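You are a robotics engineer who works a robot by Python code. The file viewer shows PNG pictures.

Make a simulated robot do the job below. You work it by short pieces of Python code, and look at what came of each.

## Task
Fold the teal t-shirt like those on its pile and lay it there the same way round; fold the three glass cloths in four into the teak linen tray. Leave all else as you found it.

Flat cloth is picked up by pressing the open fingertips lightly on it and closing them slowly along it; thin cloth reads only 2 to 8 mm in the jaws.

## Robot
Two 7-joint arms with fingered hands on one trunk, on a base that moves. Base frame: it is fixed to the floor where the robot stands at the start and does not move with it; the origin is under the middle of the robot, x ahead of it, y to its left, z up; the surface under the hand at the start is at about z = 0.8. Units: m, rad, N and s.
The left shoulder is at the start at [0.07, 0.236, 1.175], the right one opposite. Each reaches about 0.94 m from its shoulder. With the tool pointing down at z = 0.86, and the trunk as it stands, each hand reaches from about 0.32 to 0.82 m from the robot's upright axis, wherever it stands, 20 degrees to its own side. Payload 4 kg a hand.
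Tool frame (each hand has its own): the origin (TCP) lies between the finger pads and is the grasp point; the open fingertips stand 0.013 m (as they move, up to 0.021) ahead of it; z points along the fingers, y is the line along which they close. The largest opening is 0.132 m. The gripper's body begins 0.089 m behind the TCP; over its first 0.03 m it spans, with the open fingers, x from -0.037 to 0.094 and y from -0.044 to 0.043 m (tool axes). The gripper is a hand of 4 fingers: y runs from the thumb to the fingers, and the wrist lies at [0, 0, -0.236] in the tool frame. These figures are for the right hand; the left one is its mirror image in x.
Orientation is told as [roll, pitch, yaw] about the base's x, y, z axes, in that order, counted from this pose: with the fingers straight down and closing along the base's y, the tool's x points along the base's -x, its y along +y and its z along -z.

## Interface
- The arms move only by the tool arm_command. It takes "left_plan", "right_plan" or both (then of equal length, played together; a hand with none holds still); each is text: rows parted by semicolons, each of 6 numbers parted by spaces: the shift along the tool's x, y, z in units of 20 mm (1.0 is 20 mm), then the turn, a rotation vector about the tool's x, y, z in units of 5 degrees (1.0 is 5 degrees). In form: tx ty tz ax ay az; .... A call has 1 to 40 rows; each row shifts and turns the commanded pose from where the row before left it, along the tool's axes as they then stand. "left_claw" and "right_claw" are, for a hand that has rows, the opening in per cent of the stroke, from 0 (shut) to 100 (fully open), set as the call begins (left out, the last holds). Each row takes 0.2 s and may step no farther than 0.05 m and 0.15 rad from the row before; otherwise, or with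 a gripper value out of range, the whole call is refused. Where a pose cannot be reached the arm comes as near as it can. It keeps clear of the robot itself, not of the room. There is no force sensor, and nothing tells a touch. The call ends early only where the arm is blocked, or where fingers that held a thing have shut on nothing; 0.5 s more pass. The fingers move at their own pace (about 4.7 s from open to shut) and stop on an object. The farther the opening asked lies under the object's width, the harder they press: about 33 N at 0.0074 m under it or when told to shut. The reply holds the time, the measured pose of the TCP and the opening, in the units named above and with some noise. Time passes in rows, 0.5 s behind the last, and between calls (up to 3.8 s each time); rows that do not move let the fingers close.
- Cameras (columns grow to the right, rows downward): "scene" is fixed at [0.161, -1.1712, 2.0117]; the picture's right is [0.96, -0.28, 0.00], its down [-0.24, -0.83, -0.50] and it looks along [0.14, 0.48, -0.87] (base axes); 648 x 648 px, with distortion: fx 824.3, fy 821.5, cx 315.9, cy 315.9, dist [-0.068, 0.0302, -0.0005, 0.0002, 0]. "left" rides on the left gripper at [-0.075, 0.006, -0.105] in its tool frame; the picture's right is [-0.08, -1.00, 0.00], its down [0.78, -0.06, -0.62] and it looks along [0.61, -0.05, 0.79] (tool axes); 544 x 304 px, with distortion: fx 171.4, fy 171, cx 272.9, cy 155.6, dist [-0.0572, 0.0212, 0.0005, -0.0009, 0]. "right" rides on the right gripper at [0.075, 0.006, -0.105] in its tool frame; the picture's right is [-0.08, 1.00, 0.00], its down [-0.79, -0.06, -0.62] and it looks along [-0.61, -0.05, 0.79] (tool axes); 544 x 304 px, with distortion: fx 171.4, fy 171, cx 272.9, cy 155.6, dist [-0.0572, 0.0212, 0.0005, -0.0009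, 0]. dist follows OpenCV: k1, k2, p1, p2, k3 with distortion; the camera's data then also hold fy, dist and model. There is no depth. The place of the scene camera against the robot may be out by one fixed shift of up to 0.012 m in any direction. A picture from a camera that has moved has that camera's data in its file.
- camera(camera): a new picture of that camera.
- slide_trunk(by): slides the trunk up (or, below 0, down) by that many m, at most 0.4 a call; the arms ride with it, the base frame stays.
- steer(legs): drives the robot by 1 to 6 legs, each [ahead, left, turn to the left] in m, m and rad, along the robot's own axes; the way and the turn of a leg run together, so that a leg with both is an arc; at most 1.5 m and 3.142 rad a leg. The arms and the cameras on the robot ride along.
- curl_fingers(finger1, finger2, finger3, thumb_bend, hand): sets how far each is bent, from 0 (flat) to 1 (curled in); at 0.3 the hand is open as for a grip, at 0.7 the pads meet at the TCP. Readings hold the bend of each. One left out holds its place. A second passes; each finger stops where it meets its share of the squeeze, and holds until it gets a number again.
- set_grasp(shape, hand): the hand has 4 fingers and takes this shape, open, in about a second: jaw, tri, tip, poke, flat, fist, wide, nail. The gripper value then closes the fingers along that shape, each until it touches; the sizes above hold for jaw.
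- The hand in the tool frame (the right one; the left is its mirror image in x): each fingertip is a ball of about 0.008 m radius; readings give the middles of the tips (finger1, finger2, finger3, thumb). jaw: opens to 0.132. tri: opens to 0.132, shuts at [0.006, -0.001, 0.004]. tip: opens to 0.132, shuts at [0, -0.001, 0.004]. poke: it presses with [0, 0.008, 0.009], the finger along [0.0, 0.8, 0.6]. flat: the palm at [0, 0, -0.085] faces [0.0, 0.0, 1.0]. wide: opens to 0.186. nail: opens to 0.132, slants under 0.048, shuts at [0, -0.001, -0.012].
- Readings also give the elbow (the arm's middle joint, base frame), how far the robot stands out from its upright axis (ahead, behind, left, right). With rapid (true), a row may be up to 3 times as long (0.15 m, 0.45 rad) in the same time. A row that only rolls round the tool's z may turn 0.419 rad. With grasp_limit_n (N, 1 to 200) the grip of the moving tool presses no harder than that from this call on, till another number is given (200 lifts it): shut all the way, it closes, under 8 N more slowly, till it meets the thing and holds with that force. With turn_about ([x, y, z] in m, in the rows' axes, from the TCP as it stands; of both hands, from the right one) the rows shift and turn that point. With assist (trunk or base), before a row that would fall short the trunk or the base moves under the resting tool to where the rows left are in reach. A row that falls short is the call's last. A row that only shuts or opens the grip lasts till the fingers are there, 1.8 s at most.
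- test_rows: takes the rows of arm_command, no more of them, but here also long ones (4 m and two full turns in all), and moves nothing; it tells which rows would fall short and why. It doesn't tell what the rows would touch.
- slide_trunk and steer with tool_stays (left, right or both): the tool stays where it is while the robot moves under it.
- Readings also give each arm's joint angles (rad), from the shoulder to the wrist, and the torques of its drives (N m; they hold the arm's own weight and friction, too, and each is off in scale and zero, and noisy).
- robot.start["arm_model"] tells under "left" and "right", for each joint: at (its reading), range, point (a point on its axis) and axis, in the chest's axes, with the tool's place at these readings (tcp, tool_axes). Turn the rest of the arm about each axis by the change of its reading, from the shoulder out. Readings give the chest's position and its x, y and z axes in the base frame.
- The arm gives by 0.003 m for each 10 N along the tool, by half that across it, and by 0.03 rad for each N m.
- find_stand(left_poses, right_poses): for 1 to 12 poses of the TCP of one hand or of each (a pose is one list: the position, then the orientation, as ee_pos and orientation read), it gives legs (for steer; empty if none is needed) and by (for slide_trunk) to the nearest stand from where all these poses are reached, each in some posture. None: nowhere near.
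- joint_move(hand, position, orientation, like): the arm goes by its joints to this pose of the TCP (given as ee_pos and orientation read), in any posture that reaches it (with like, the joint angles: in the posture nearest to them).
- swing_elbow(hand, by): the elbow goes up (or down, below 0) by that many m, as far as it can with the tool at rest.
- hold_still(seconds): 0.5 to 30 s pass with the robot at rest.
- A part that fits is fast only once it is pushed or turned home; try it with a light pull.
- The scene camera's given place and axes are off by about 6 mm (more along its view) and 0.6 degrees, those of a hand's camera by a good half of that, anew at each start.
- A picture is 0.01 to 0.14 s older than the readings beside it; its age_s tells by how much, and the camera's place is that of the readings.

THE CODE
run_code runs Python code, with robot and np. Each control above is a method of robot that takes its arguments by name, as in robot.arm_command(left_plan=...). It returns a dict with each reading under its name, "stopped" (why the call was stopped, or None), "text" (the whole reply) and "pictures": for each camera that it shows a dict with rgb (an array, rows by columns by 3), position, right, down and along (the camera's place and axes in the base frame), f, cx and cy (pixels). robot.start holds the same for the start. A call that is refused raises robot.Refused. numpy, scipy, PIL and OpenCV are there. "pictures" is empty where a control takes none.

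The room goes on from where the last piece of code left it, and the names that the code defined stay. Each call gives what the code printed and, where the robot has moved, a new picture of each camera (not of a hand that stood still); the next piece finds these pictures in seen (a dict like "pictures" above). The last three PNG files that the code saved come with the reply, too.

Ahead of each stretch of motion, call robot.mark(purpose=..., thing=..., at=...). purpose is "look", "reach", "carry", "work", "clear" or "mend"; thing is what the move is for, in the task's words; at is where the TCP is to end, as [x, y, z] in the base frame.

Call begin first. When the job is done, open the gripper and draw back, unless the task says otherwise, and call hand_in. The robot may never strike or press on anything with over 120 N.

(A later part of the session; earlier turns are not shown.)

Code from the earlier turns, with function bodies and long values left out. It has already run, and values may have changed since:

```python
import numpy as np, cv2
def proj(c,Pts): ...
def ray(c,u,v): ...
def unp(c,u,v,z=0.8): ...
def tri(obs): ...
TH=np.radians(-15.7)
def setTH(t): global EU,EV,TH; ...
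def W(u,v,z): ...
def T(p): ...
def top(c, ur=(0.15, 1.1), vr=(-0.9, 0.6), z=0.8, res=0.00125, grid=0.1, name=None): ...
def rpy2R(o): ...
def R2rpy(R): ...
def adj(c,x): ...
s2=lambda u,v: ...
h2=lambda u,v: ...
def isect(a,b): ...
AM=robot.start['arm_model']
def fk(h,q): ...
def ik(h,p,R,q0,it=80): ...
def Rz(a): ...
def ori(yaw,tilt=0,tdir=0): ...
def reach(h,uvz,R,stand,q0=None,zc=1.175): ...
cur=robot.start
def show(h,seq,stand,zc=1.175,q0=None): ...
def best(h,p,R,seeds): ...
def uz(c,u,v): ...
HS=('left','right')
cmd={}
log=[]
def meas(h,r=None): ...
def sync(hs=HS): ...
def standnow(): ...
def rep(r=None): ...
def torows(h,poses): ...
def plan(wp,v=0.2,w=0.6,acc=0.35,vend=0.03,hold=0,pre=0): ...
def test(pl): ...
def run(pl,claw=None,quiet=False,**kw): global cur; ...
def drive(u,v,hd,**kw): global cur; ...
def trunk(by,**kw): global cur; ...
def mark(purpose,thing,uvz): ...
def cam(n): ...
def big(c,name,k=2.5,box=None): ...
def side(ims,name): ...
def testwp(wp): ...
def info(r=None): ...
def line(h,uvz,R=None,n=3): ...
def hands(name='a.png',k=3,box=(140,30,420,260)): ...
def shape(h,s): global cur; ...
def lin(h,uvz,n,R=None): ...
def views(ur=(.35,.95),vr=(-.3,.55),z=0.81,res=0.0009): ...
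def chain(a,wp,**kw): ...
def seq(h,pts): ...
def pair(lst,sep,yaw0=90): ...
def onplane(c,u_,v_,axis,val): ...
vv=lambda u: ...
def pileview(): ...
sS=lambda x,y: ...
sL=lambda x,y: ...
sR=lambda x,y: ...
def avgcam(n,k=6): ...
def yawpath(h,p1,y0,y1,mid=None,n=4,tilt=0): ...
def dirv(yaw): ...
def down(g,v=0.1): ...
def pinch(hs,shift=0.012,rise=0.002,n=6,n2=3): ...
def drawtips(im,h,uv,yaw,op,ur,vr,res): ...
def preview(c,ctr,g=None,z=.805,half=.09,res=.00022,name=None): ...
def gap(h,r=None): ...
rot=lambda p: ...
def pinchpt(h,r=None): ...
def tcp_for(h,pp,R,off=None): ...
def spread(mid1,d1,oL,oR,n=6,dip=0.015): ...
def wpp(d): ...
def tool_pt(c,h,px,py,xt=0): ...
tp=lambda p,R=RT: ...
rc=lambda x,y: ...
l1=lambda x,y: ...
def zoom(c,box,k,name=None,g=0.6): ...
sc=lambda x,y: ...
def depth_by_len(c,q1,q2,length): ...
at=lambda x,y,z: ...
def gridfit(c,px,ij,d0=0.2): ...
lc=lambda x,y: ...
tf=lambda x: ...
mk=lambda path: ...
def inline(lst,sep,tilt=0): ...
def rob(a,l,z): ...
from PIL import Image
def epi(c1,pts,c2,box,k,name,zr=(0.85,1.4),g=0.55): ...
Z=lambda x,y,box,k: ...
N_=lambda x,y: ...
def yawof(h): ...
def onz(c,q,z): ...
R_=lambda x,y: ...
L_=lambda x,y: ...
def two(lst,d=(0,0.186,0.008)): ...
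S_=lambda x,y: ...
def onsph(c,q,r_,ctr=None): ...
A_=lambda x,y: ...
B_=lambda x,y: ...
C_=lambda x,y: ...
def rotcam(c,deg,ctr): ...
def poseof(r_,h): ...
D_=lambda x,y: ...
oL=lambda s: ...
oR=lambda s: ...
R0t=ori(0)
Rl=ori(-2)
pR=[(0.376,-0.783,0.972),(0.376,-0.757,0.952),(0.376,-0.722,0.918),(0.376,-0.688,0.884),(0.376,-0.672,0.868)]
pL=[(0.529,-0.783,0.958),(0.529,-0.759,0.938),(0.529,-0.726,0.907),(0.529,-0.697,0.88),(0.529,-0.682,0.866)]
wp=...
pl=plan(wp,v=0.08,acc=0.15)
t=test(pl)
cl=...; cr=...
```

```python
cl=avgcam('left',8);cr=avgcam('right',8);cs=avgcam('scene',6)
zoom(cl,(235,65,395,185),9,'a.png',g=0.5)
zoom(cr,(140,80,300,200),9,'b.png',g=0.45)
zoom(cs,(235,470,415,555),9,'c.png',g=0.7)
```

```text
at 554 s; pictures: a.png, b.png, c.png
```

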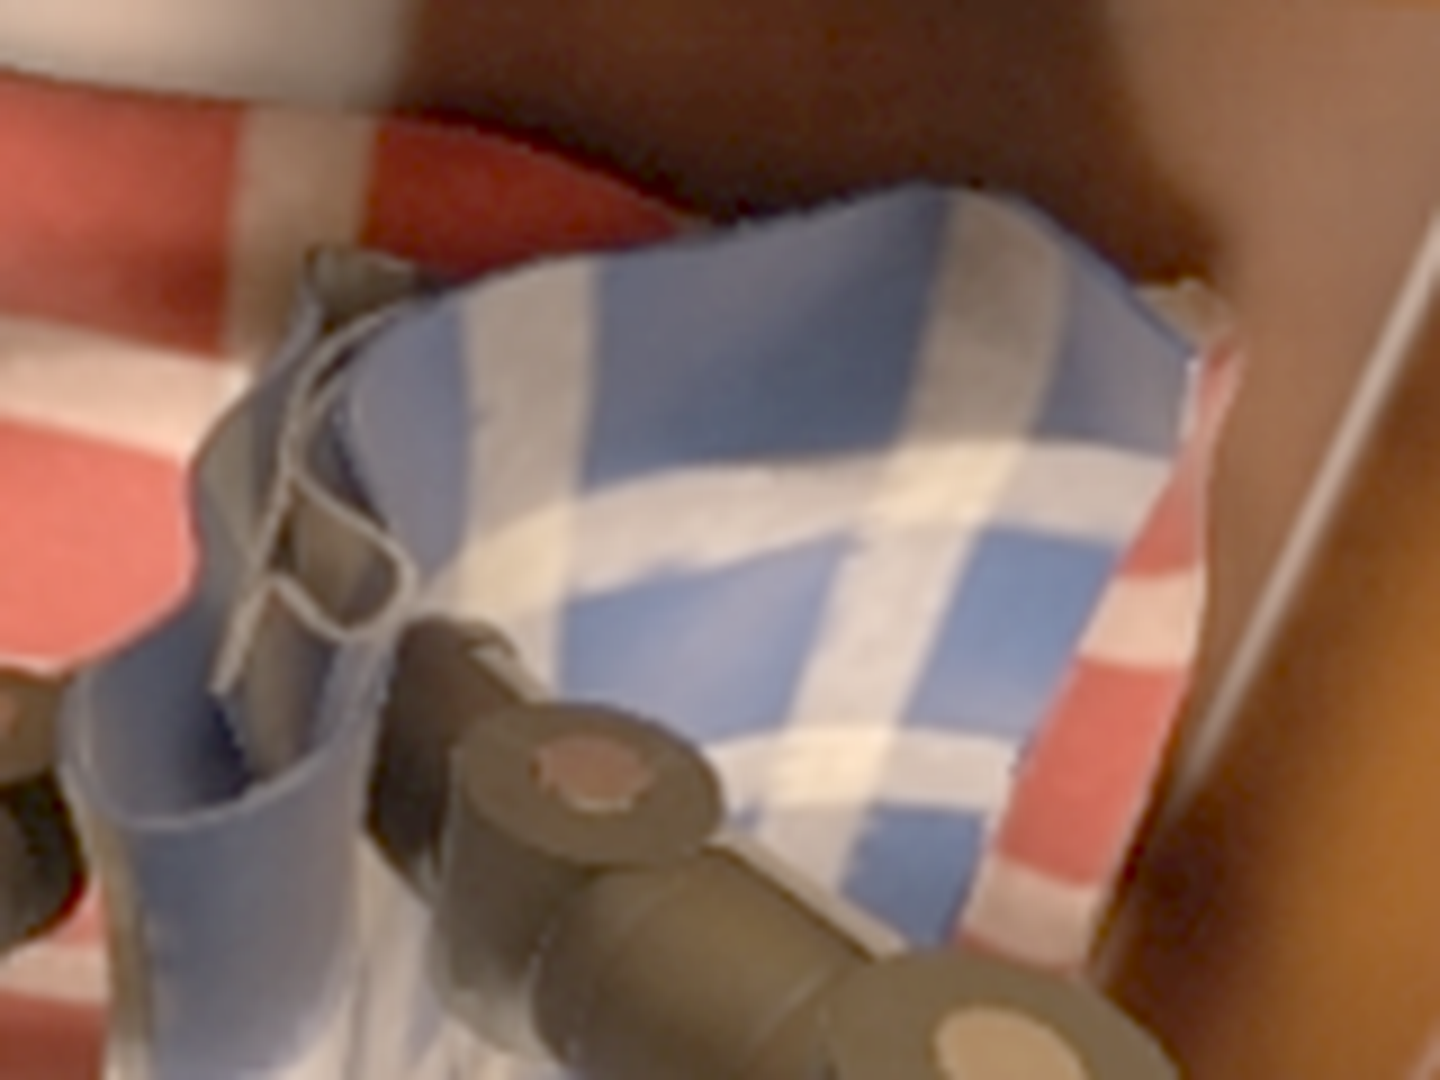

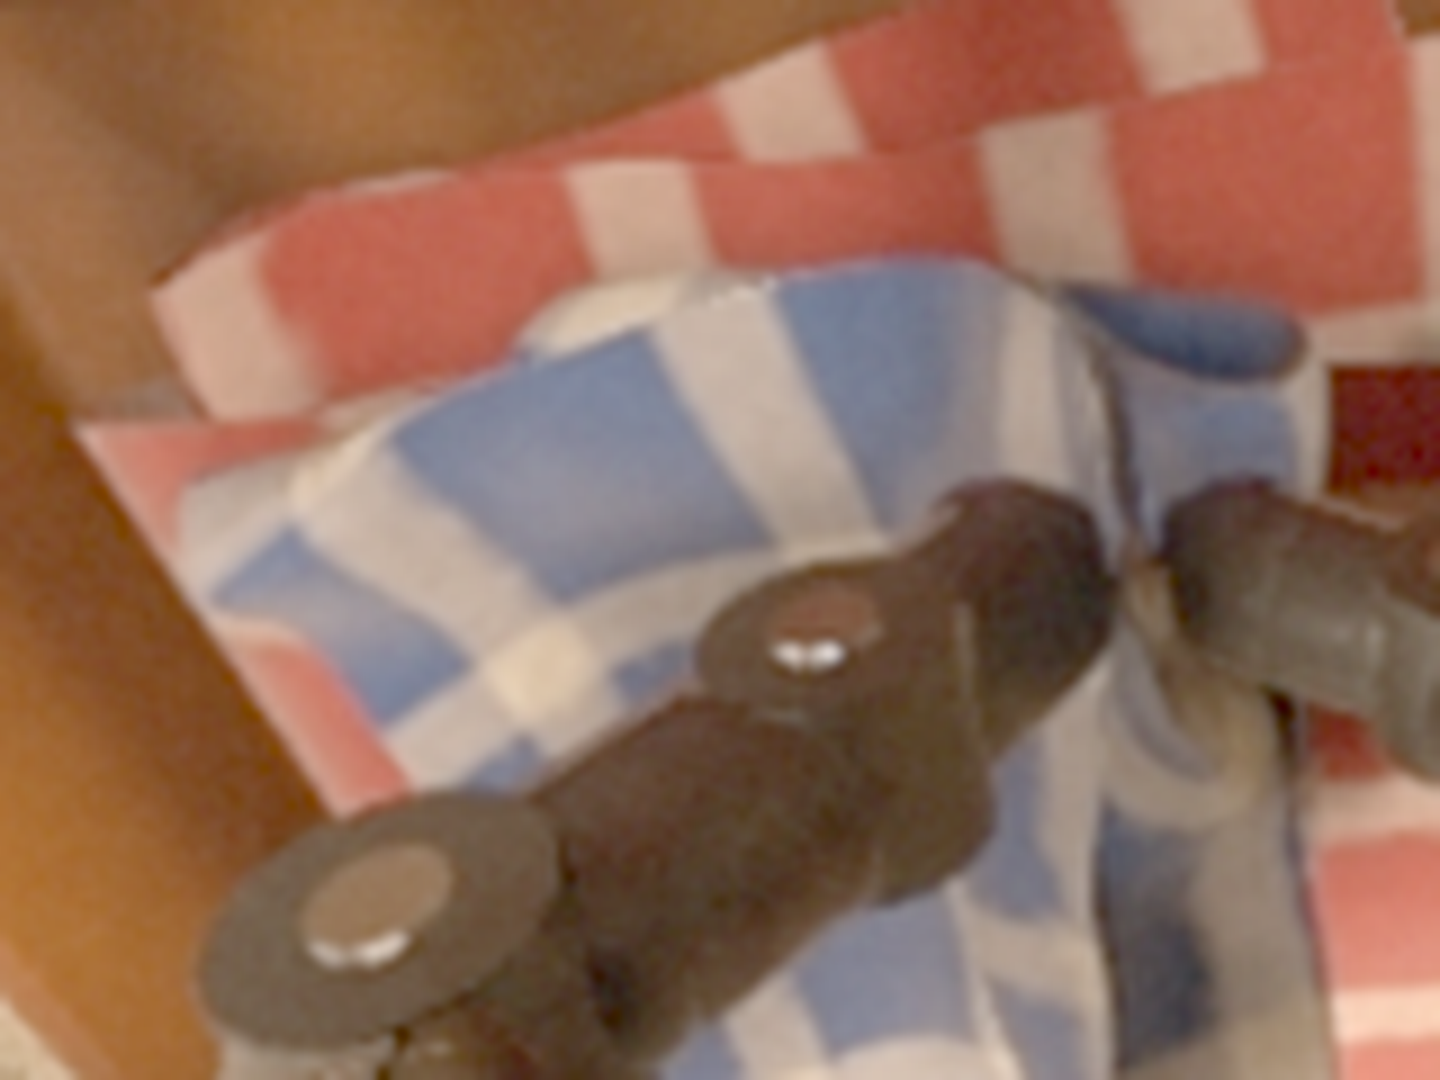

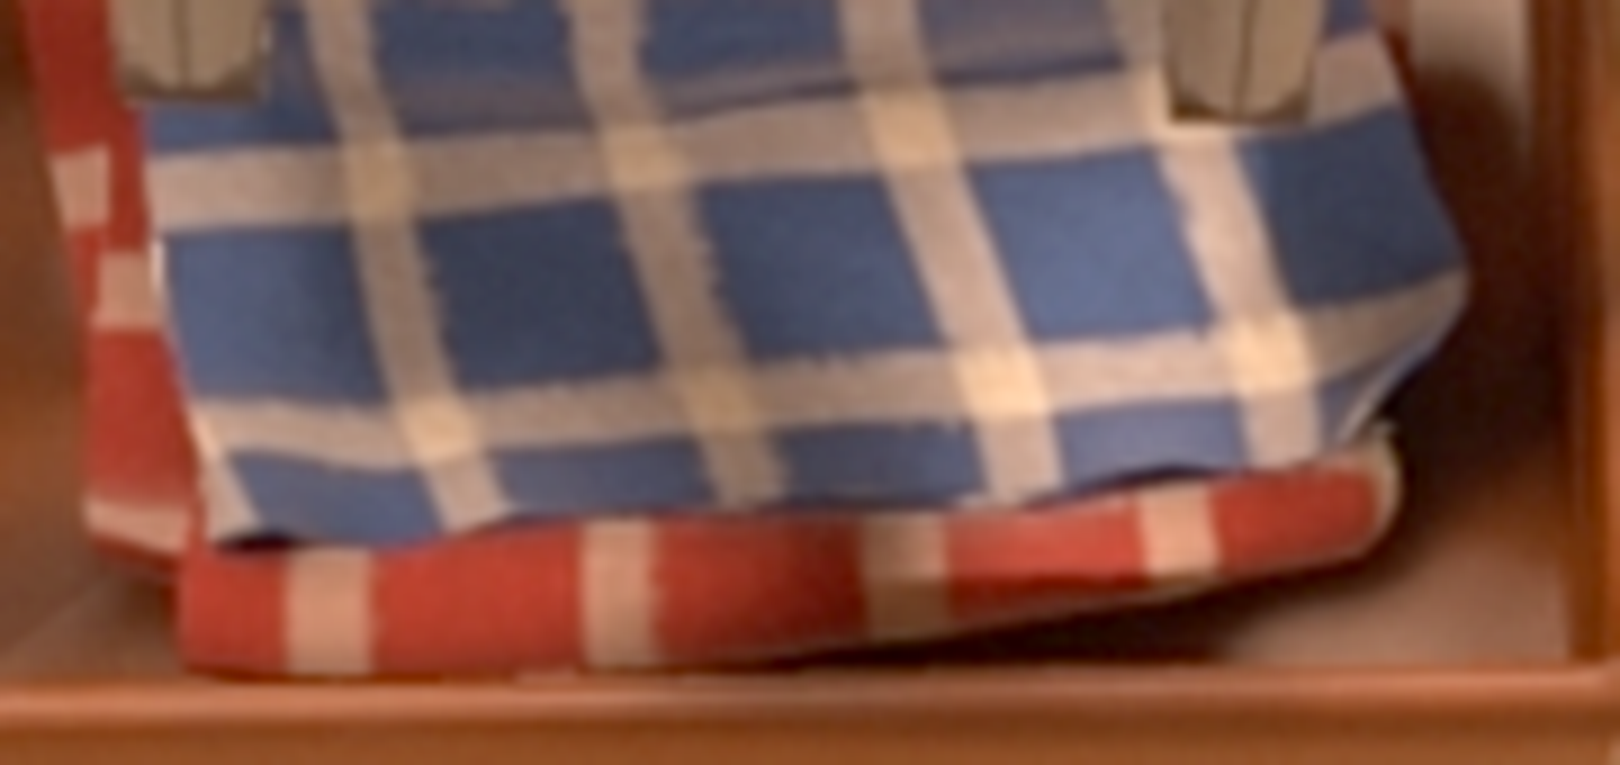

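```python
import inspect
rep()
cs=avgcam('scene',6);cl=avgcam('left',4);cr=avgcam('right',4)
Image.fromarray(cs['rgb']).resize((1296,1296),Image.LANCZOS).save('a.png')
side([zoom(cl,(0,0,544,304),2),],'b.png');side([zoom(cr,(0,0,544,304),2),],'c.png')
for h in HS:
    p,R=meas(h);print(h,[T(p+R@np.array(t)).round(3) for t in cur[h+'_fingertips']])
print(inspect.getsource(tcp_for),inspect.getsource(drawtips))
```

```text
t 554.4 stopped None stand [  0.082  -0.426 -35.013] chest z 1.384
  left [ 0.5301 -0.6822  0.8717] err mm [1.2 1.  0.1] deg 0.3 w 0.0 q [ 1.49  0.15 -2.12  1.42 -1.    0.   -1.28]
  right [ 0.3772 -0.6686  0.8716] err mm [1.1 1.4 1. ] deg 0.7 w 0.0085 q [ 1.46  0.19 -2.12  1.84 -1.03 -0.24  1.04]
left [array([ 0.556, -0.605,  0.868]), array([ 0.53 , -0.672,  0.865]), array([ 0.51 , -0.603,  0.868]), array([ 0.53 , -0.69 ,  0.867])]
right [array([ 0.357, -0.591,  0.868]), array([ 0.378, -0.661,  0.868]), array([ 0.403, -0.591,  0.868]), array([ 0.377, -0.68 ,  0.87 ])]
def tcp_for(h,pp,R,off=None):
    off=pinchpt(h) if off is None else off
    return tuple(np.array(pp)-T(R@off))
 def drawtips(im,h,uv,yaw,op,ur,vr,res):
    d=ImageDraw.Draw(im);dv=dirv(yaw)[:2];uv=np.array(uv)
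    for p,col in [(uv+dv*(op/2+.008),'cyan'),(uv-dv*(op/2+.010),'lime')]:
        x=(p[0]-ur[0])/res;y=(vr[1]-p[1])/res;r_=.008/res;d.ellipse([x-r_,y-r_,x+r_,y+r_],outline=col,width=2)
at 554 s; pictures: a.png, b.png, c.png
```

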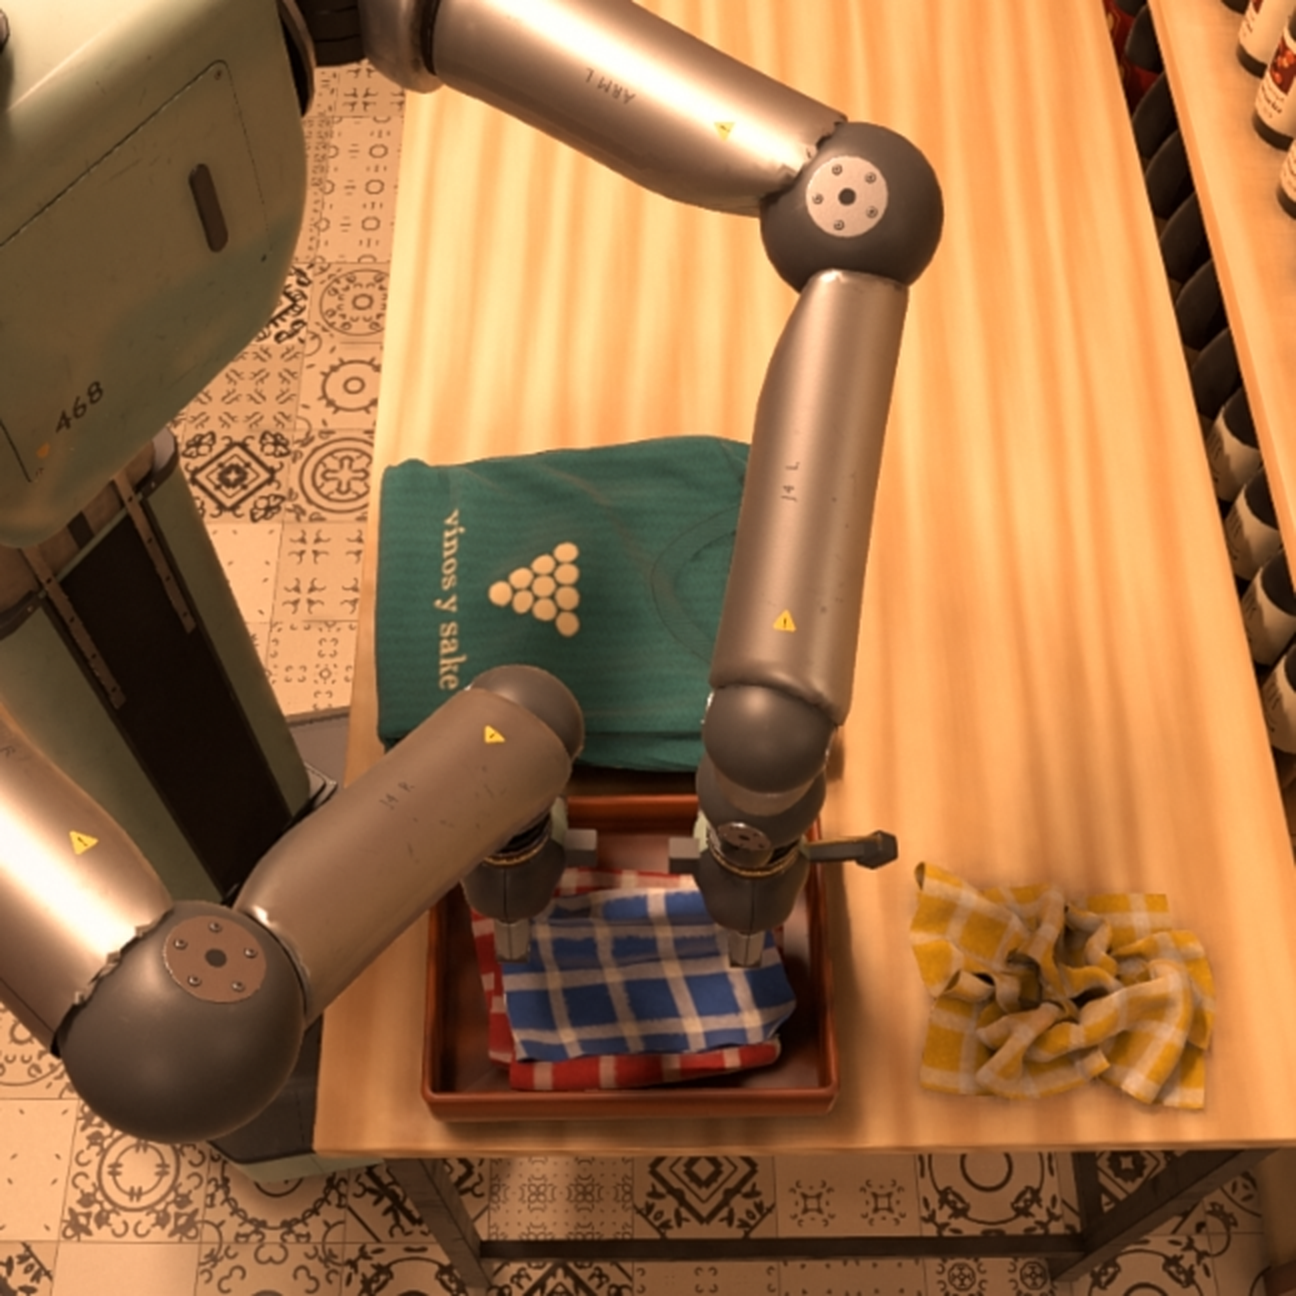

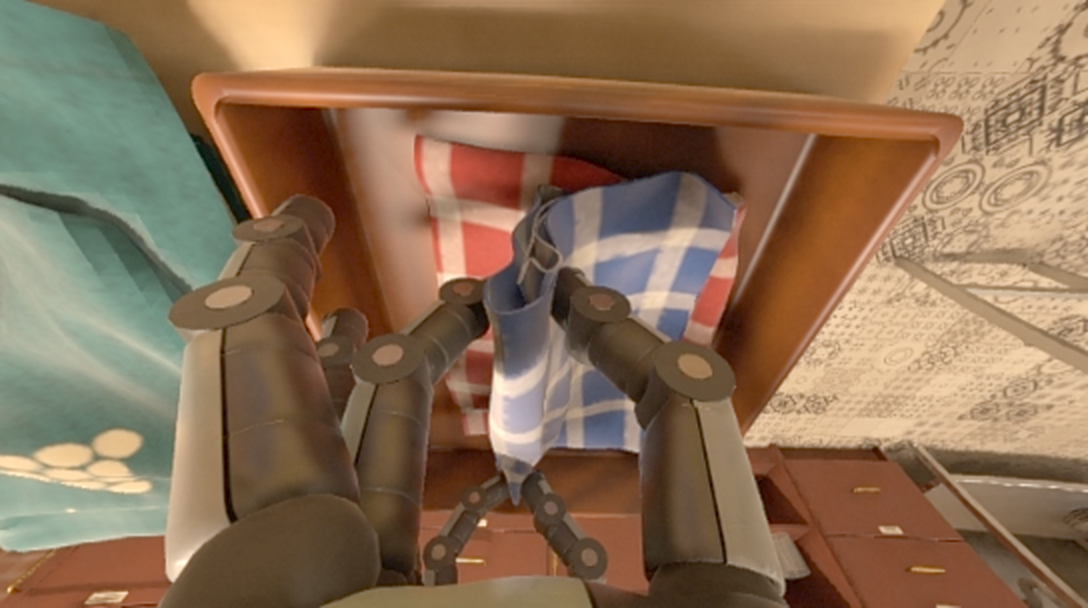

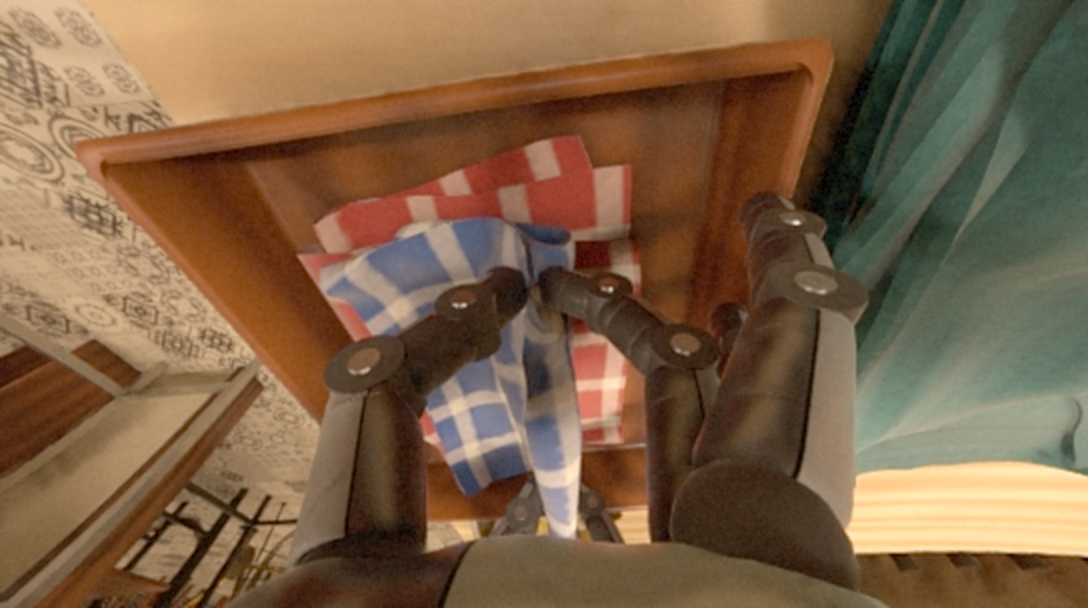

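```python
pL=T(cmd['left'][0]);pR=T(cmd['right'][0])
mark('clear','blue glass cloth',pR+[0,0.006,0.002])
pl={'left':seq('left',[(tuple(pL+[0,0.010,0.002]),6),(tuple(pL+[0,0.010,0.002]),6)]),'right':seq('right',[(tuple(pR+[0,0.004,0.002]),6),(tuple(pR+[0,0.004,0.002]),6)])}
r=run(pl,claw={'left':0.085,'right':0.075})
for h in HS:
    p,R=meas(h);print(h,[T(p+R@np.array(t)).round(3) for t in cur[h+'_fingertips']])
```

```text
t 557.1 stopped None stand [  0.082  -0.426 -35.013] chest z 1.3839
  left [ 0.5301 -0.6716  0.8742] err mm [1.2 1.6 0.6] deg 0.3 w 0.085 q [ 1.5   0.18 -2.12  1.47 -1.   -0.02 -1.27]
  right [ 0.3773 -0.6644  0.872 ] err mm [ 1.2  1.5 -0.6] deg 0.1 w 0.0757 q [ 1.46  0.17 -2.12  1.84 -1.05 -0.25  1.06]
left [array([ 0.556, -0.57 ,  0.886]), array([ 0.532, -0.621,  0.869]), array([ 0.51 , -0.567,  0.886]), array([ 0.529, -0.723,  0.87 ])]
right [array([ 0.358, -0.561,  0.884]), array([ 0.379, -0.62 ,  0.866]), array([ 0.404, -0.564,  0.884]), array([ 0.375, -0.711,  0.868])]
at 557 s; pictures: scene, right, left
```

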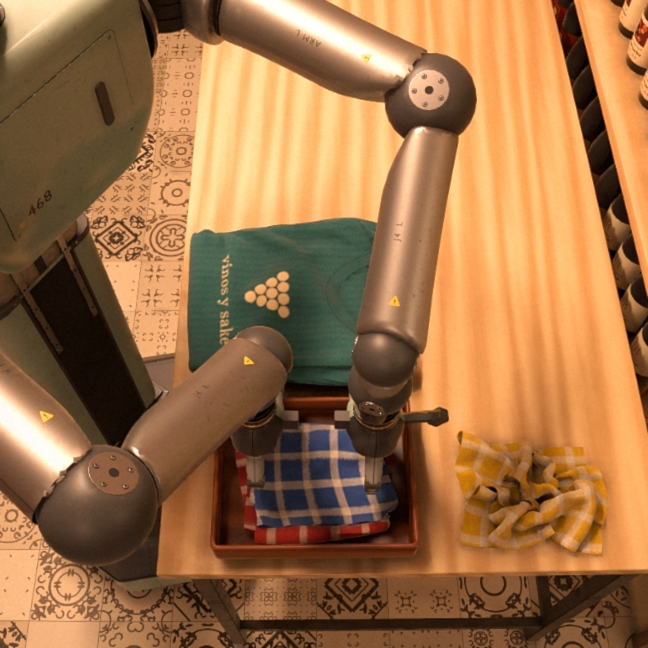

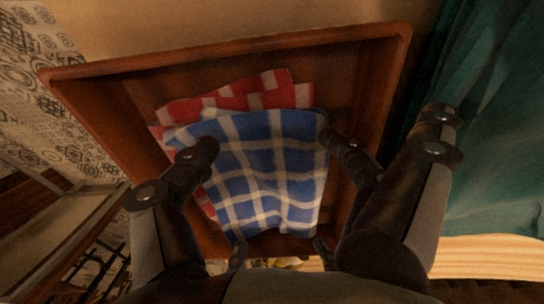

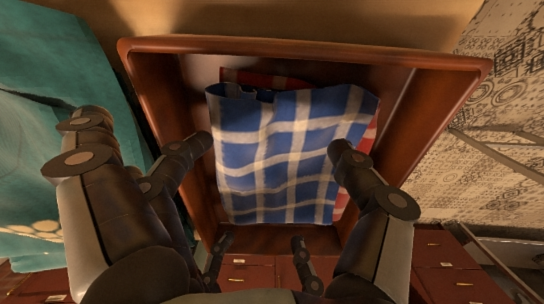

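```python
cs=avgcam('scene',8);cl=avgcam('left',4);cr=avgcam('right',4)
side([zoom(cl,(130,20,450,260),3),zoom(cr,(100,20,420,260),3)],'a.png')
top(cs,ur=(0.62,0.94),vr=(-0.85,-0.55),z=0.806,res=0.0003,grid=0.02,name='b.png')
zoom(cs,(440,415,625,570),6,'c.png',g=0.9)
```

```text
at 557 s; pictures: a.png, b.png, c.png
```

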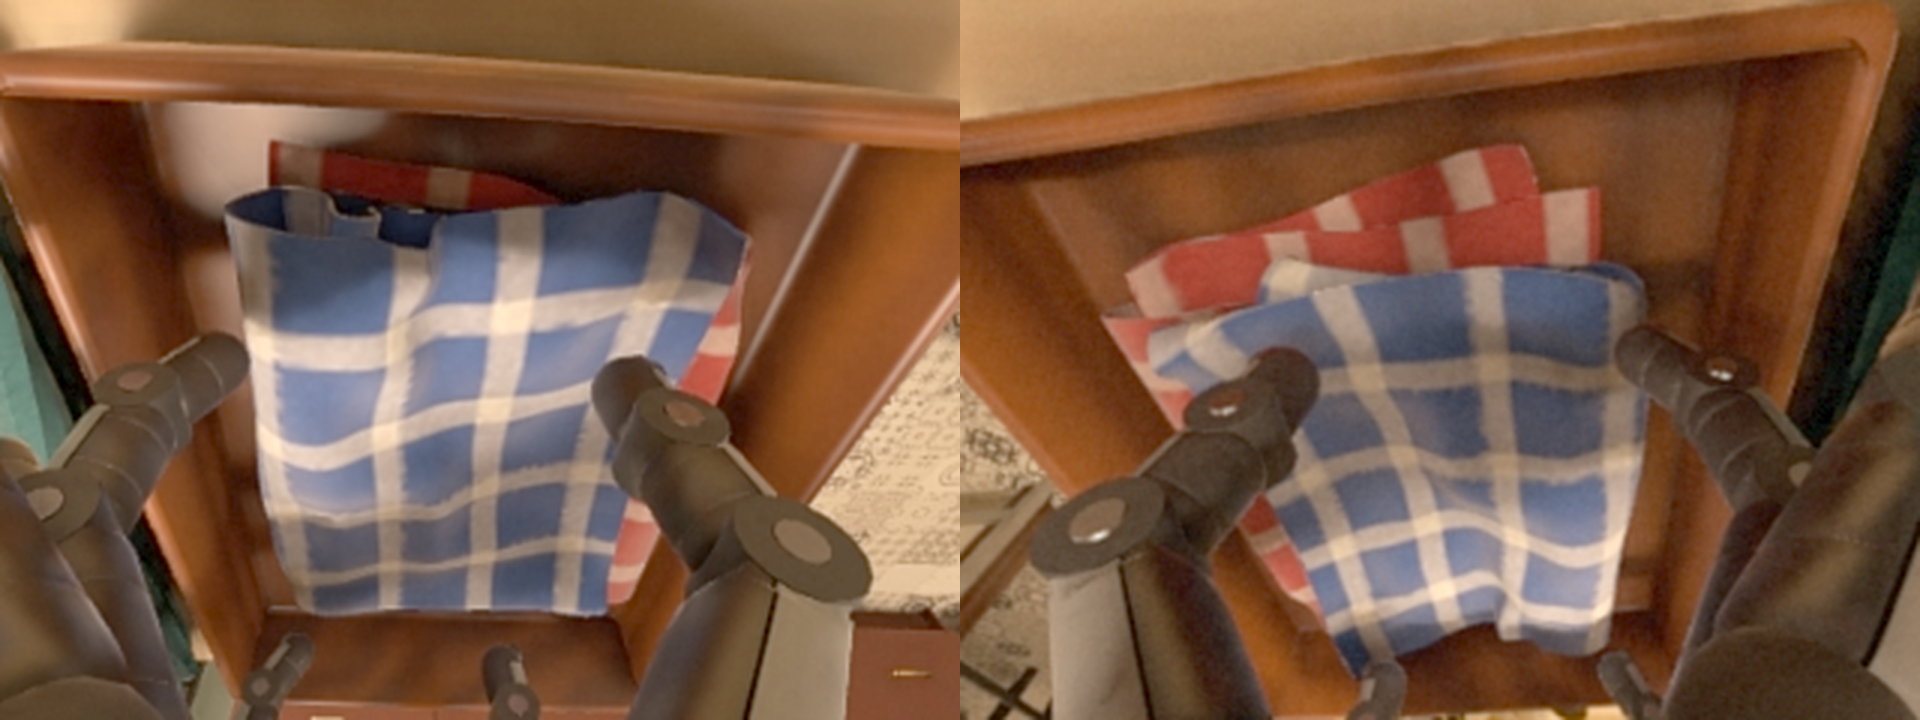

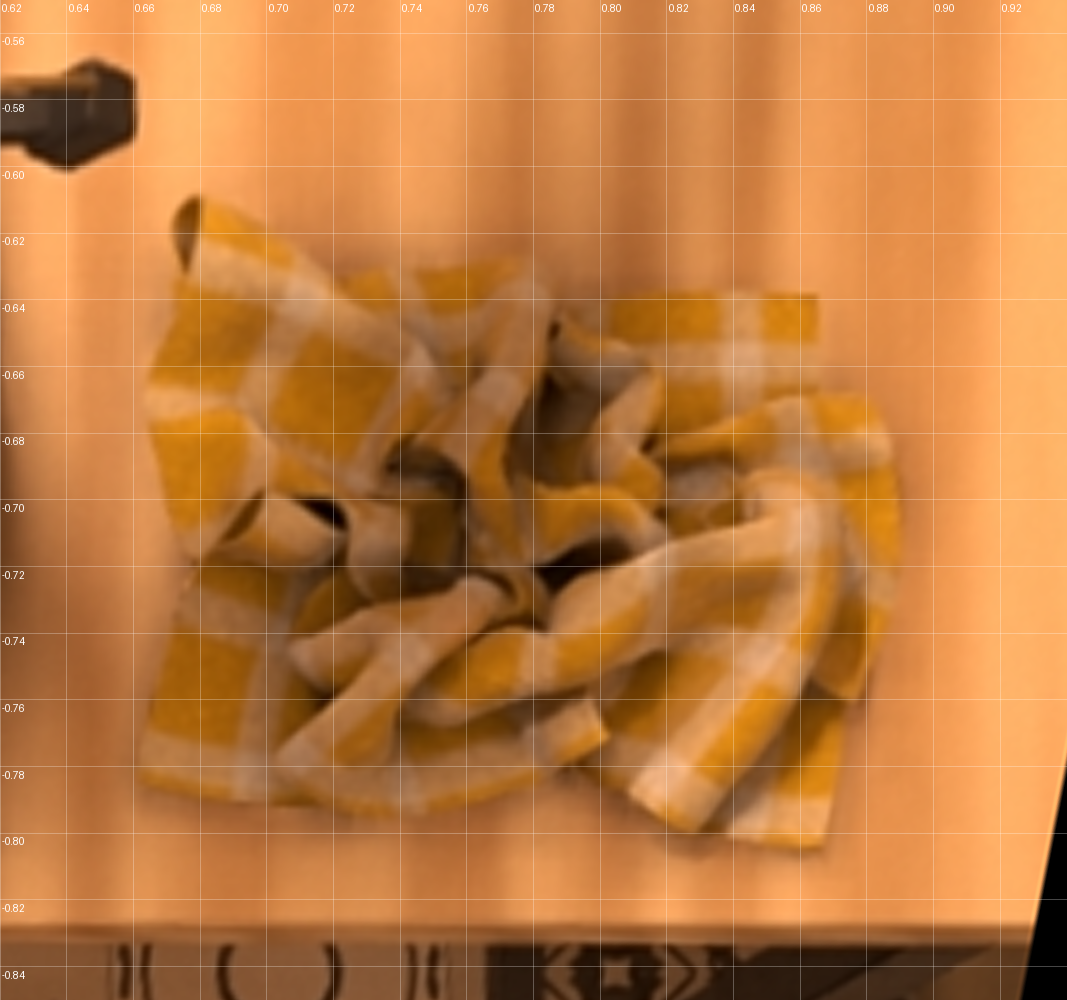

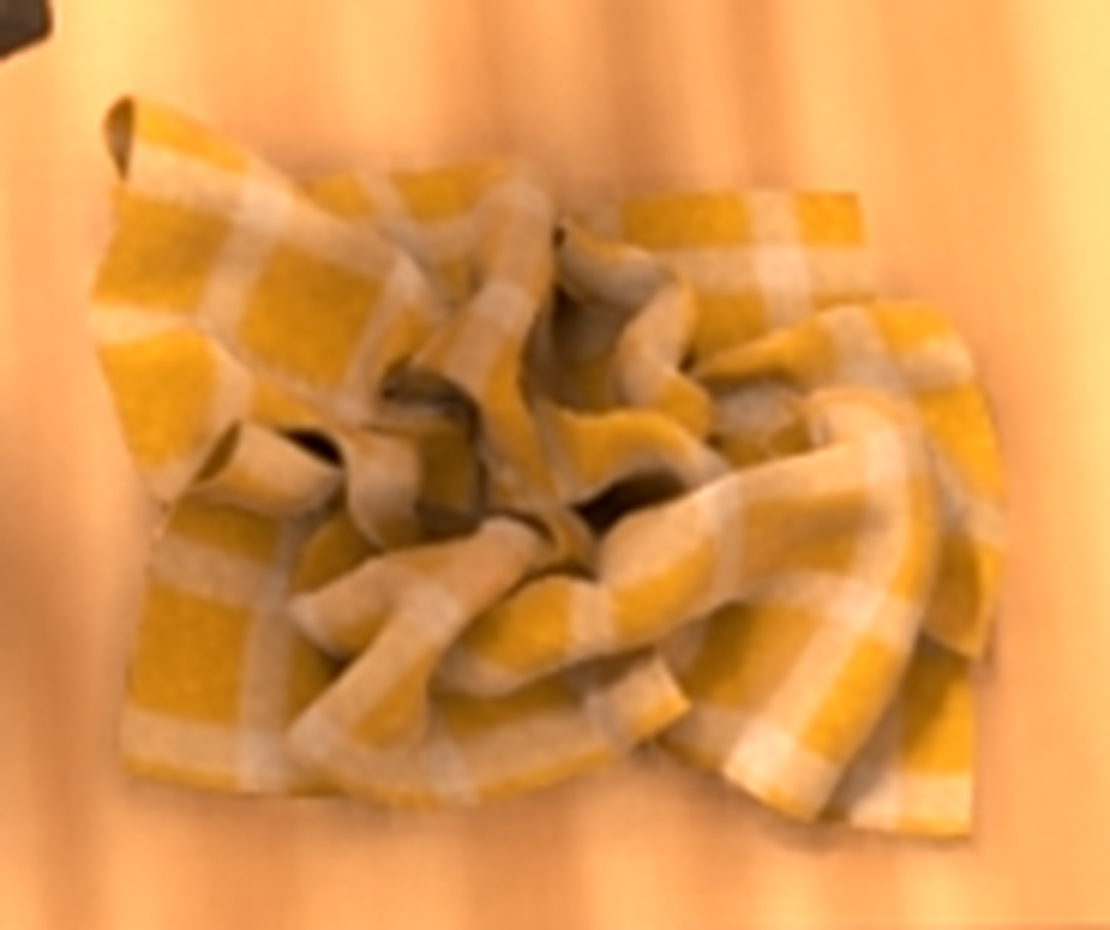

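```python
last=None
for r_ in log:
    if 'robot x, y, heading' in r_:
        x,y,a=r_['robot x, y, heading'];s=np.r_[T([x,y,0])[:2],np.degrees(a-TH)]
        if last is None or np.abs(s-last).max()>0.5 or np.abs(s-last)[:2].max()>0.01: print(r_['t'],s.round(3),r_['chest position'][2]);last=s
print([k for k in cur.keys()])
print(cur['text'][:1800])
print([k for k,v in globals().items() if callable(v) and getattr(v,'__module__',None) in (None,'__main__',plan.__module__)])
```

```text
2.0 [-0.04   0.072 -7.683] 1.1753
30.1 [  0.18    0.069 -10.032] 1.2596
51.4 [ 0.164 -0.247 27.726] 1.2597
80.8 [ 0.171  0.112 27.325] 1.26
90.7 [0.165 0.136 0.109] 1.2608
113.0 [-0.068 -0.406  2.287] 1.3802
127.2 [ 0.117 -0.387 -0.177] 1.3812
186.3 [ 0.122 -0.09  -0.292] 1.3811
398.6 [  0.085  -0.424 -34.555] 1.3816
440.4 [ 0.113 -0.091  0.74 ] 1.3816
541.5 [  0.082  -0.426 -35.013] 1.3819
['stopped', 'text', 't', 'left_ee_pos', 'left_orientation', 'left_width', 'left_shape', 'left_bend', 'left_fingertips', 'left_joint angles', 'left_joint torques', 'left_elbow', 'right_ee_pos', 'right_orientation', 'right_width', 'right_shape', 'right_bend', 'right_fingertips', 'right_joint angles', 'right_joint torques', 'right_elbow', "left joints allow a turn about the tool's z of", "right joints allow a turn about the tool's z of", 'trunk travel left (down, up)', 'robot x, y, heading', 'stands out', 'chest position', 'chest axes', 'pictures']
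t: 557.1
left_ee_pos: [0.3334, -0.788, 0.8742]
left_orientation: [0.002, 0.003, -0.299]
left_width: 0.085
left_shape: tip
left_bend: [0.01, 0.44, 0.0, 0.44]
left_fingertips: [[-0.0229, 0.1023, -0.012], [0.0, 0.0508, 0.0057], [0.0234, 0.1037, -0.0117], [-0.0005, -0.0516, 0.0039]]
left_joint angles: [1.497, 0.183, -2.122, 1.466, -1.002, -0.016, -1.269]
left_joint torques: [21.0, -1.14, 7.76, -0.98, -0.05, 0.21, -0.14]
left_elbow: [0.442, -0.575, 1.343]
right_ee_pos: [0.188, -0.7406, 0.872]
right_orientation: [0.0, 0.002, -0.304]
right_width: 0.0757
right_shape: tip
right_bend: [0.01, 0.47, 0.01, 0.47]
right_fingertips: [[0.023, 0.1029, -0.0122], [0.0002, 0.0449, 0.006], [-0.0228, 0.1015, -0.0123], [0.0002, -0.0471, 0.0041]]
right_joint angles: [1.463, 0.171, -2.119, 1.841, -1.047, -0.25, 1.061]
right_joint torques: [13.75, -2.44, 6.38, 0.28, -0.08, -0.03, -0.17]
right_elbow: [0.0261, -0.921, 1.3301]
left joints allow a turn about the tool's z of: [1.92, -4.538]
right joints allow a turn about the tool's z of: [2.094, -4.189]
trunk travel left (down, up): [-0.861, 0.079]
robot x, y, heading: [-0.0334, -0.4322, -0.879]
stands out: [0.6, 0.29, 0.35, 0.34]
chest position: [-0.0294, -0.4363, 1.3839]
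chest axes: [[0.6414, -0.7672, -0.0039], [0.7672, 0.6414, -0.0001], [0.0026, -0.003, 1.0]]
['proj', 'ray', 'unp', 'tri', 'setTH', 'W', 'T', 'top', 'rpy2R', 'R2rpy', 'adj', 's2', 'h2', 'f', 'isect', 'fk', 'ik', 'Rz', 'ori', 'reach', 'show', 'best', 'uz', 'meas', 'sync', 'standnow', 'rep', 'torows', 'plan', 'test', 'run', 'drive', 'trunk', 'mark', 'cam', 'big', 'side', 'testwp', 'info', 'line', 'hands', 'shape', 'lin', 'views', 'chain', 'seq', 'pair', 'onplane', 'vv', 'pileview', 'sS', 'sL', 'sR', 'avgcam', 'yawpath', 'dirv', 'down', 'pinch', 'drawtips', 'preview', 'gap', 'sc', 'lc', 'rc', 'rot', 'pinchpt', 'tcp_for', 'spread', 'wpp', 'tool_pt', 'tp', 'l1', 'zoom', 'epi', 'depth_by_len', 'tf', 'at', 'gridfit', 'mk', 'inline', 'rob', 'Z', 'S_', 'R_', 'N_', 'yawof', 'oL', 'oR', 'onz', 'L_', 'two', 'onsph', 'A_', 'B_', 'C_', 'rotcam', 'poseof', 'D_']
at 557 s; pictures: none, as the robot has not moved
```

```python
for st in [(0.16,-0.435,-22),(0.16,-0.435,-28)]:
    print(st)
    show('left',[((0.68,-0.64,0.93),(-15,0,0)),((0.68,-0.635,0.812),(-20,0,0)),((0.68,-0.585,0.85),(-10,0,0)),((0.70,-0.56,1.25),(0,0,0))],st,1.382)
    show('right',[((0.62,-0.80,0.98),(-5,0,0)),((0.68,-0.752,0.90),(-5,0,0)),((0.68,-0.752,0.812),(-5,0,0)),((0.68,-0.75,1.25),(0,0,0))],st,1.382)
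st=(0.117,-0.09,0)
print('work')
for yl,yr in [(0,0),(10,10),(20,10)]:
  print(yl,yr)
  show('left',[((0.745,0.065,1.25),(yl,0,0)),((0.772,0.067,1.21),(yl,0,0)),((0.60,0.07,1.06),(yl,0,0)),((0.485,0.07,0.95),(yl,0,0)),((0.70,0.066,0.827),(yl,0,0))],st,1.382)
  show('right',[((0.745,-0.125,1.25),(yr,0,0)),((0.772,-0.12,1.21),(yr,0,0)),((0.60,-0.115,1.06),(yr,0,0)),((0.485,-0.115,0.95),(yr,0,0)),((0.69,-0.116,0.83),(yr,0,0))],st,1.382)
print(AM['left']['range'])
```

```text
(0.16, -0.435, -22)
l (0.68, -0.64, 0.93) (-15, 0, 0) err 0.000 [ 1.61  0.   -2.17  1.24 -1.01  0.23 -1.73] elb [ 0.62 -0.4   1.38]
l (0.68, -0.635, 0.812) (-20, 0, 0) err 0.000 [ 1.38 -0.1  -2.31  0.95 -0.86  0.23 -1.9 ] elb [ 0.6  -0.42  1.3 ]
l (0.68, -0.585, 0.85) (-10, 0, 0) err 0.000 [ 1.47  0.1  -2.21  1.26 -0.92  0.1  -1.71] elb [ 0.63 -0.36  1.33]
l (0.7, -0.56, 1.25) (0, 0, 0) err 0.000 [ 2.17  0.29 -1.93  1.51 -1.44  0.58 -1.6 ] elb [ 0.6  -0.28  1.57]
r (0.62, -0.8, 0.98) (-5, 0, 0) err 0.000 [ 1.71  0.44 -2.1   1.52 -1.11  0.15  0.78] elb [ 0.39 -0.91  1.41]
r (0.68, -0.752, 0.9) (-5, 0, 0) err 0.000 [ 1.52  0.16 -2.14  1.11 -1.03  0.2   0.73] elb [ 0.44 -0.83  1.35]
r (0.68, -0.752, 0.812) (-5, 0, 0) err 0.000 [ 1.34  0.05 -2.22  0.84 -0.91  0.23  0.65] elb [ 0.45 -0.8   1.28]
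r (0.68, -0.75, 1.25) (0, 0, 0) err 0.000 [ 2.15  0.18 -2.05  1.24 -1.44  0.65  0.58] elb [ 0.4  -0.82  1.56]
(0.16, -0.435, -28)
l (0.68, -0.64, 0.93) (-15, 0, 0) err 0.000 [ 1.63  0.16 -2.17  1.37 -1.    0.17 -1.67] elb [ 0.65 -0.4   1.39]
l (0.68, -0.635, 0.812) (-20, 0, 0) err 0.000 [ 1.4   0.06 -2.29  1.11 -0.84  0.15 -1.84] elb [ 0.63 -0.42  1.31]
l (0.68, -0.585, 0.85) (-10, 0, 0) err 0.000 [ 1.49  0.25 -2.22  1.39 -0.9   0.04 -1.66] elb [ 0.66 -0.36  1.34]
l (0.7, -0.56, 1.25) (0, 0, 0) err 0.000 [ 2.2   0.44 -1.97  1.64 -1.44  0.56 -1.53] elb [ 0.62 -0.28  1.57]
r (0.62, -0.8, 0.98) (-5, 0, 0) err 0.000 [ 1.68  0.28 -2.08  1.39 -1.12  0.19  0.73] elb [ 0.38 -0.89  1.41]
r (0.68, -0.752, 0.9) (-5, 0, 0) err 0.000 [ 1.49 -0.02 -2.15  0.93 -1.04  0.27  0.65] elb [ 0.43 -0.81  1.34]
r (0.68, -0.752, 0.812) (-5, 0, 0) err 0.000 [ 1.28 -0.16 -2.29  0.57 -0.93  0.36  0.56] elb [ 0.43 -0.75  1.27]
r (0.68, -0.75, 1.25) (0, 0, 0) err 0.000 [ 2.12 -0.   -2.07  1.07 -1.44  0.72  0.49] elb [ 0.39 -0.79  1.55]
work
0 0
l (0.745, 0.065, 1.25) (0, 0, 0) err 0.000 [ 2.17  0.21 -2.2   1.16 -1.38  0.73 -2.31] elb [0.48 0.19 1.56]
l (0.772, 0.067, 1.21) (0, 0, 0) err 0.000 [ 2.08  0.16 -2.25  1.04 -1.33  0.73 -2.35] elb [0.5  0.18 1.53]
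l (0.6, 0.07, 1.06) (0, 0, 0) err 0.000 [ 1.92  0.56 -2.08  1.93 -1.18  0.17 -1.81] elb [0.48 0.31 1.47]
l (0.485, 0.07, 0.95) (0, 0, 0) err 0.000 [ 1.7   0.58 -2.18  2.19 -1.06 -0.21 -1.62] elb [0.49 0.31 1.4 ]
l (0.7, 0.066, 0.827) (0, 0, 0) err 0.000 [ 1.42  0.24 -2.23  1.11 -0.88  0.16 -2.17] elb [0.52 0.2  1.31]
r (0.745, -0.125, 1.25) (0, 0, 0) err 0.000 [ 2.11 -0.08 -2.16  0.91 -1.44  0.8   0.88] elb [ 0.49 -0.27  1.54]
r (0.772, -0.12, 1.21) (0, 0, 0) err 0.000 [ 2.01 -0.17 -2.28  0.74 -1.38  0.87  0.83] elb [ 0.5  -0.24  1.51]
r (0.6, -0.115, 1.06) (0, 0, 0) err 0.000 [ 1.78  0.24 -1.87  1.73 -1.29  0.16  1.49] elb [ 0.52 -0.38  1.44]
r (0.485, -0.115, 0.95) (0, 0, 0) err 0.000 [ 1.56  0.22 -1.97  1.99 -1.2  -0.16  1.74] elb [ 0.53 -0.37  1.37]
r (0.69, -0.116, 0.83) (0, 0, 0) err 0.000 [ 1.35 -0.03 -2.14  0.91 -0.99  0.15  1.05] elb [ 0.52 -0.29  1.29]
10 10
l (0.745, 0.065, 1.25) (10, 0, 0) err 0.000 [ 2.15  0.22 -2.17  1.15 -1.42  0.7  -2.16] elb [0.48 0.19 1.56]
l (0.772, 0.067, 1.21) (10, 0, 0) err 0.000 [ 2.06  0.16 -2.22  1.02 -1.36  0.7  -2.2 ] elb [0.5  0.18 1.53]
l (0.6, 0.07, 1.06) (10, 0, 0) err 0.000 [ 1.9   0.57 -2.05  1.93 -1.2   0.16 -1.64] elb [0.48 0.31 1.47]
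l (0.485, 0.07, 0.95) (10, 0, 0) err 0.000 [ 1.68  0.59 -2.16  2.19 -1.08 -0.22 -1.45] elb [0.49 0.32 1.4 ]
l (0.7, 0.066, 0.827) (10, 0, 0) err 0.000 [ 1.41  0.25 -2.21  1.1  -0.89  0.14 -2.01] elb [0.52 0.21 1.31]
r (0.745, -0.125, 1.25) (10, 0, 0) err 0.000 [ 2.11 -0.08 -2.16  0.91 -1.44  0.8   0.71] elb [ 0.49 -0.27  1.54]
r (0.772, -0.12, 1.21) (10, 0, 0) err 0.000 [ 2.01 -0.17 -2.28  0.74 -1.38  0.87  0.66] elb [ 0.5  -0.24  1.51]
r (0.6, -0.115, 1.06) (10, 0, 0) err 0.000 [ 1.78  0.24 -1.87  1.73 -1.29  0.16  1.31] elb [ 0.52 -0.38  1.44]
r (0.485, -0.115, 0.95) (10, 0, 0) err 0.000 [ 1.56  0.22 -1.97  1.99 -1.2  -0.16  1.57] elb [ 0.53 -0.37  1.37]
r (0.69, -0.116, 0.83) (10, 0, 0) err 0.000 [ 1.35 -0.03 -2.14  0.91 -0.99  0.15  0.88] elb [ 0.52 -0.29  1.29]
20 10
l (0.745, 0.065, 1.25) (20, 0, 0) err 0.000 [ 2.14  0.22 -2.15  1.14 -1.44  0.69 -1.99] elb [0.48 0.2  1.56]
l (0.772, 0.067, 1.21) (20, 0, 0) err 0.000 [ 2.05  0.17 -2.2   1.01 -1.38  0.69 -2.03] elb [0.5  0.18 1.53]
l (0.6, 0.07, 1.06) (20, 0, 0) err 0.000 [ 1.89  0.57 -2.03  1.93 -1.22  0.15 -1.47] elb [0.48 0.31 1.47]
l (0.485, 0.07, 0.95) (20, 0, 0) err 0.000 [ 1.66  0.6  -2.14  2.19 -1.1  -0.22 -1.28] elb [0.48 0.32 1.39]
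l (0.7, 0.066, 0.827) (20, 0, 0) err 0.000 [ 1.4   0.25 -2.19  1.1  -0.91  0.14 -1.85] elb [0.52 0.21 1.31]
r (0.745, -0.125, 1.25) (10, 0, 0) err 0.000 [ 2.11 -0.08 -2.16  0.91 -1.44  0.8   0.71] elb [ 0.49 -0.27  1.54]
r (0.772, -0.12, 1.21) (10, 0, 0) err 0.000 [ 2.01 -0.17 -2.28  0.74 -1.38  0.87  0.66] elb [ 0.5  -0.24  1.51]
r (0.6, -0.115, 1.06) (10, 0, 0) err 0.000 [ 1.78  0.24 -1.87  1.73 -1.29  0.16  1.31] elb [ 0.52 -0.38  1.44]
r (0.485, -0.115, 0.95) (10, 0, 0) err 0.000 [ 1.56  0.22 -1.97  1.99 -1.2  -0.16  1.57] elb [ 0.53 -0.37  1.37]
r (0.69, -0.116, 0.83) (10, 0, 0) err 0.000 [ 1.35 -0.03 -2.14  0.91 -0.99  0.15  0.88] elb [ 0.52 -0.29  1.29]
[[-1.15192, 2.96706], [-0.40143, 2.56563], [-2.56563, 2.56563], [0.03491, 2.51327], [-1.46608, 1.46608], [-2.00713, 2.00713], [-3.00197, 3.00197]]
at 557 s; pictures: none, as the robot has not moved
```

```python
pL=T(cmd['left'][0]);pR=T(cmd['right'][0])
mark('clear','blue glass cloth',(0.55,-0.71,0.945))
pl=plan({'left':[(tuple(pL+[0,0.002,0.035]),ori(-2)),((0.55,-0.71,0.945),ori(-22))],
         'right':[(tuple(pR+[0,0.002,0.035]),ori(-2)),((0.385,-0.725,0.97),ori(-15))]},v=0.18)
t=test(pl);print(t['text'][:200])
if 'short' not in t['text']:
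    r=run(pl)
    if not r['stopped']:
        pre={n:cam(n) for n in ['left','right']}
        mark('reach','yellow glass cloth',(0.67,-0.635,0.945))
        drive(0.16,-0.435,-25)
```

```text
7 rows: every row is in reach
left fingertips at the last pose, as now bent (base frame): [[0.423, -0.762, 0.957], [0.373, -0.79, 0.94], [0.387, -0.733, 0.957], [0.312, -0.871, 0.941]]
right fingertips at the last pose, as now bent (base frame): [[0.212, -0.7, 0.982], [0.203, -0.761, 0.964], [0.251, -0.724, 0.982], [0.156, -0.841, 0.966]]
every row is in reach
left fingertips at the last pose, as now bent (base frame): [[0.423, -0.762, 0.957], [0.373, -0.79, 0.94], [0.387, -0.733, 0.957], [0.312, -0.871, 0.941]]
right fingertips at the
t 558.9 stopped None stand [  0.082  -0.426 -35.013] chest z 1.3815
  left [ 0.5511 -0.7089  0.9457] err mm [1.1 1.1 0.7] deg 0.2 w 0.085 q [ 1.66  0.12 -2.13  1.43 -1.04  0.16 -1.6 ]
  right [ 0.3853 -0.724   0.9699] err mm [ 0.3  1.  -0.1] deg 0.3 w 0.0757 q [ 1.66  0.36 -2.    1.99 -1.17 -0.08  1.25]
t 560.6 stopped None stand [  0.158  -0.432 -24.642] chest z 1.3813
  left [ 0.6716 -0.63    0.9453] err mm [0. 0. 0.] deg 0.0 w 0.085 q [ 1.66  0.12 -2.13  1.43 -1.04  0.16 -1.59]
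  right [ 0.5114 -0.6735  0.9698] err mm [0. 0. 0.] deg 0.0 w 0.0757 q [ 1.66  0.35 -2.    1.99 -1.17 -0.09  1.26]
at 561 s; pictures: scene, right, left
```

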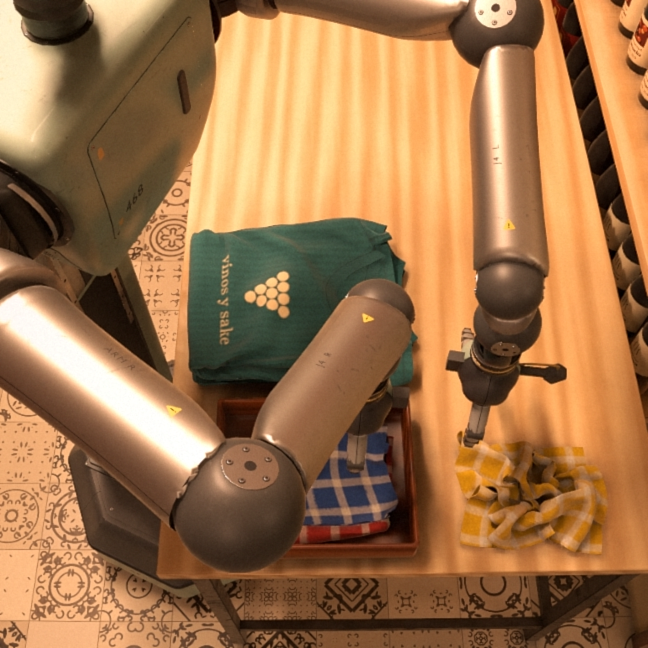

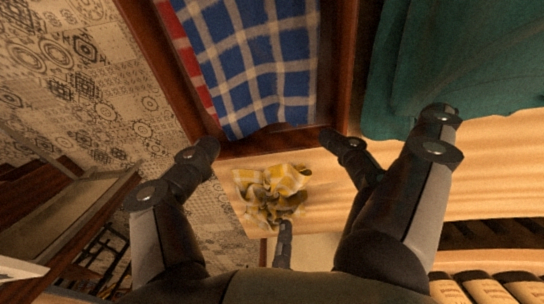

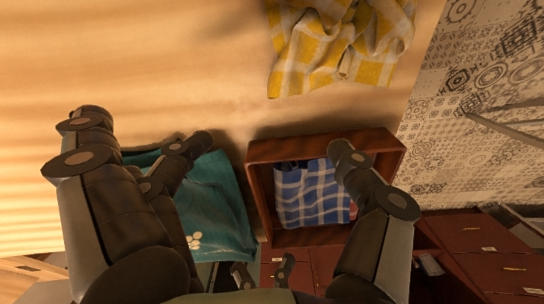

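```python
cs0=cs
cl=avgcam('left',6);cr=avgcam('right',8)
zoom(cl,(250,0,430,120),7,'a.png',g=0.8)
zoom(cr,(220,150,325,240),10,'b.png',g=0.7)
side([zoom(pre['left'],(150,0,450,200),3),zoom(pre['right'],(130,0,430,200),3)],'c.png')
```

```text
at 561 s; pictures: a.png, b.png, c.png
```

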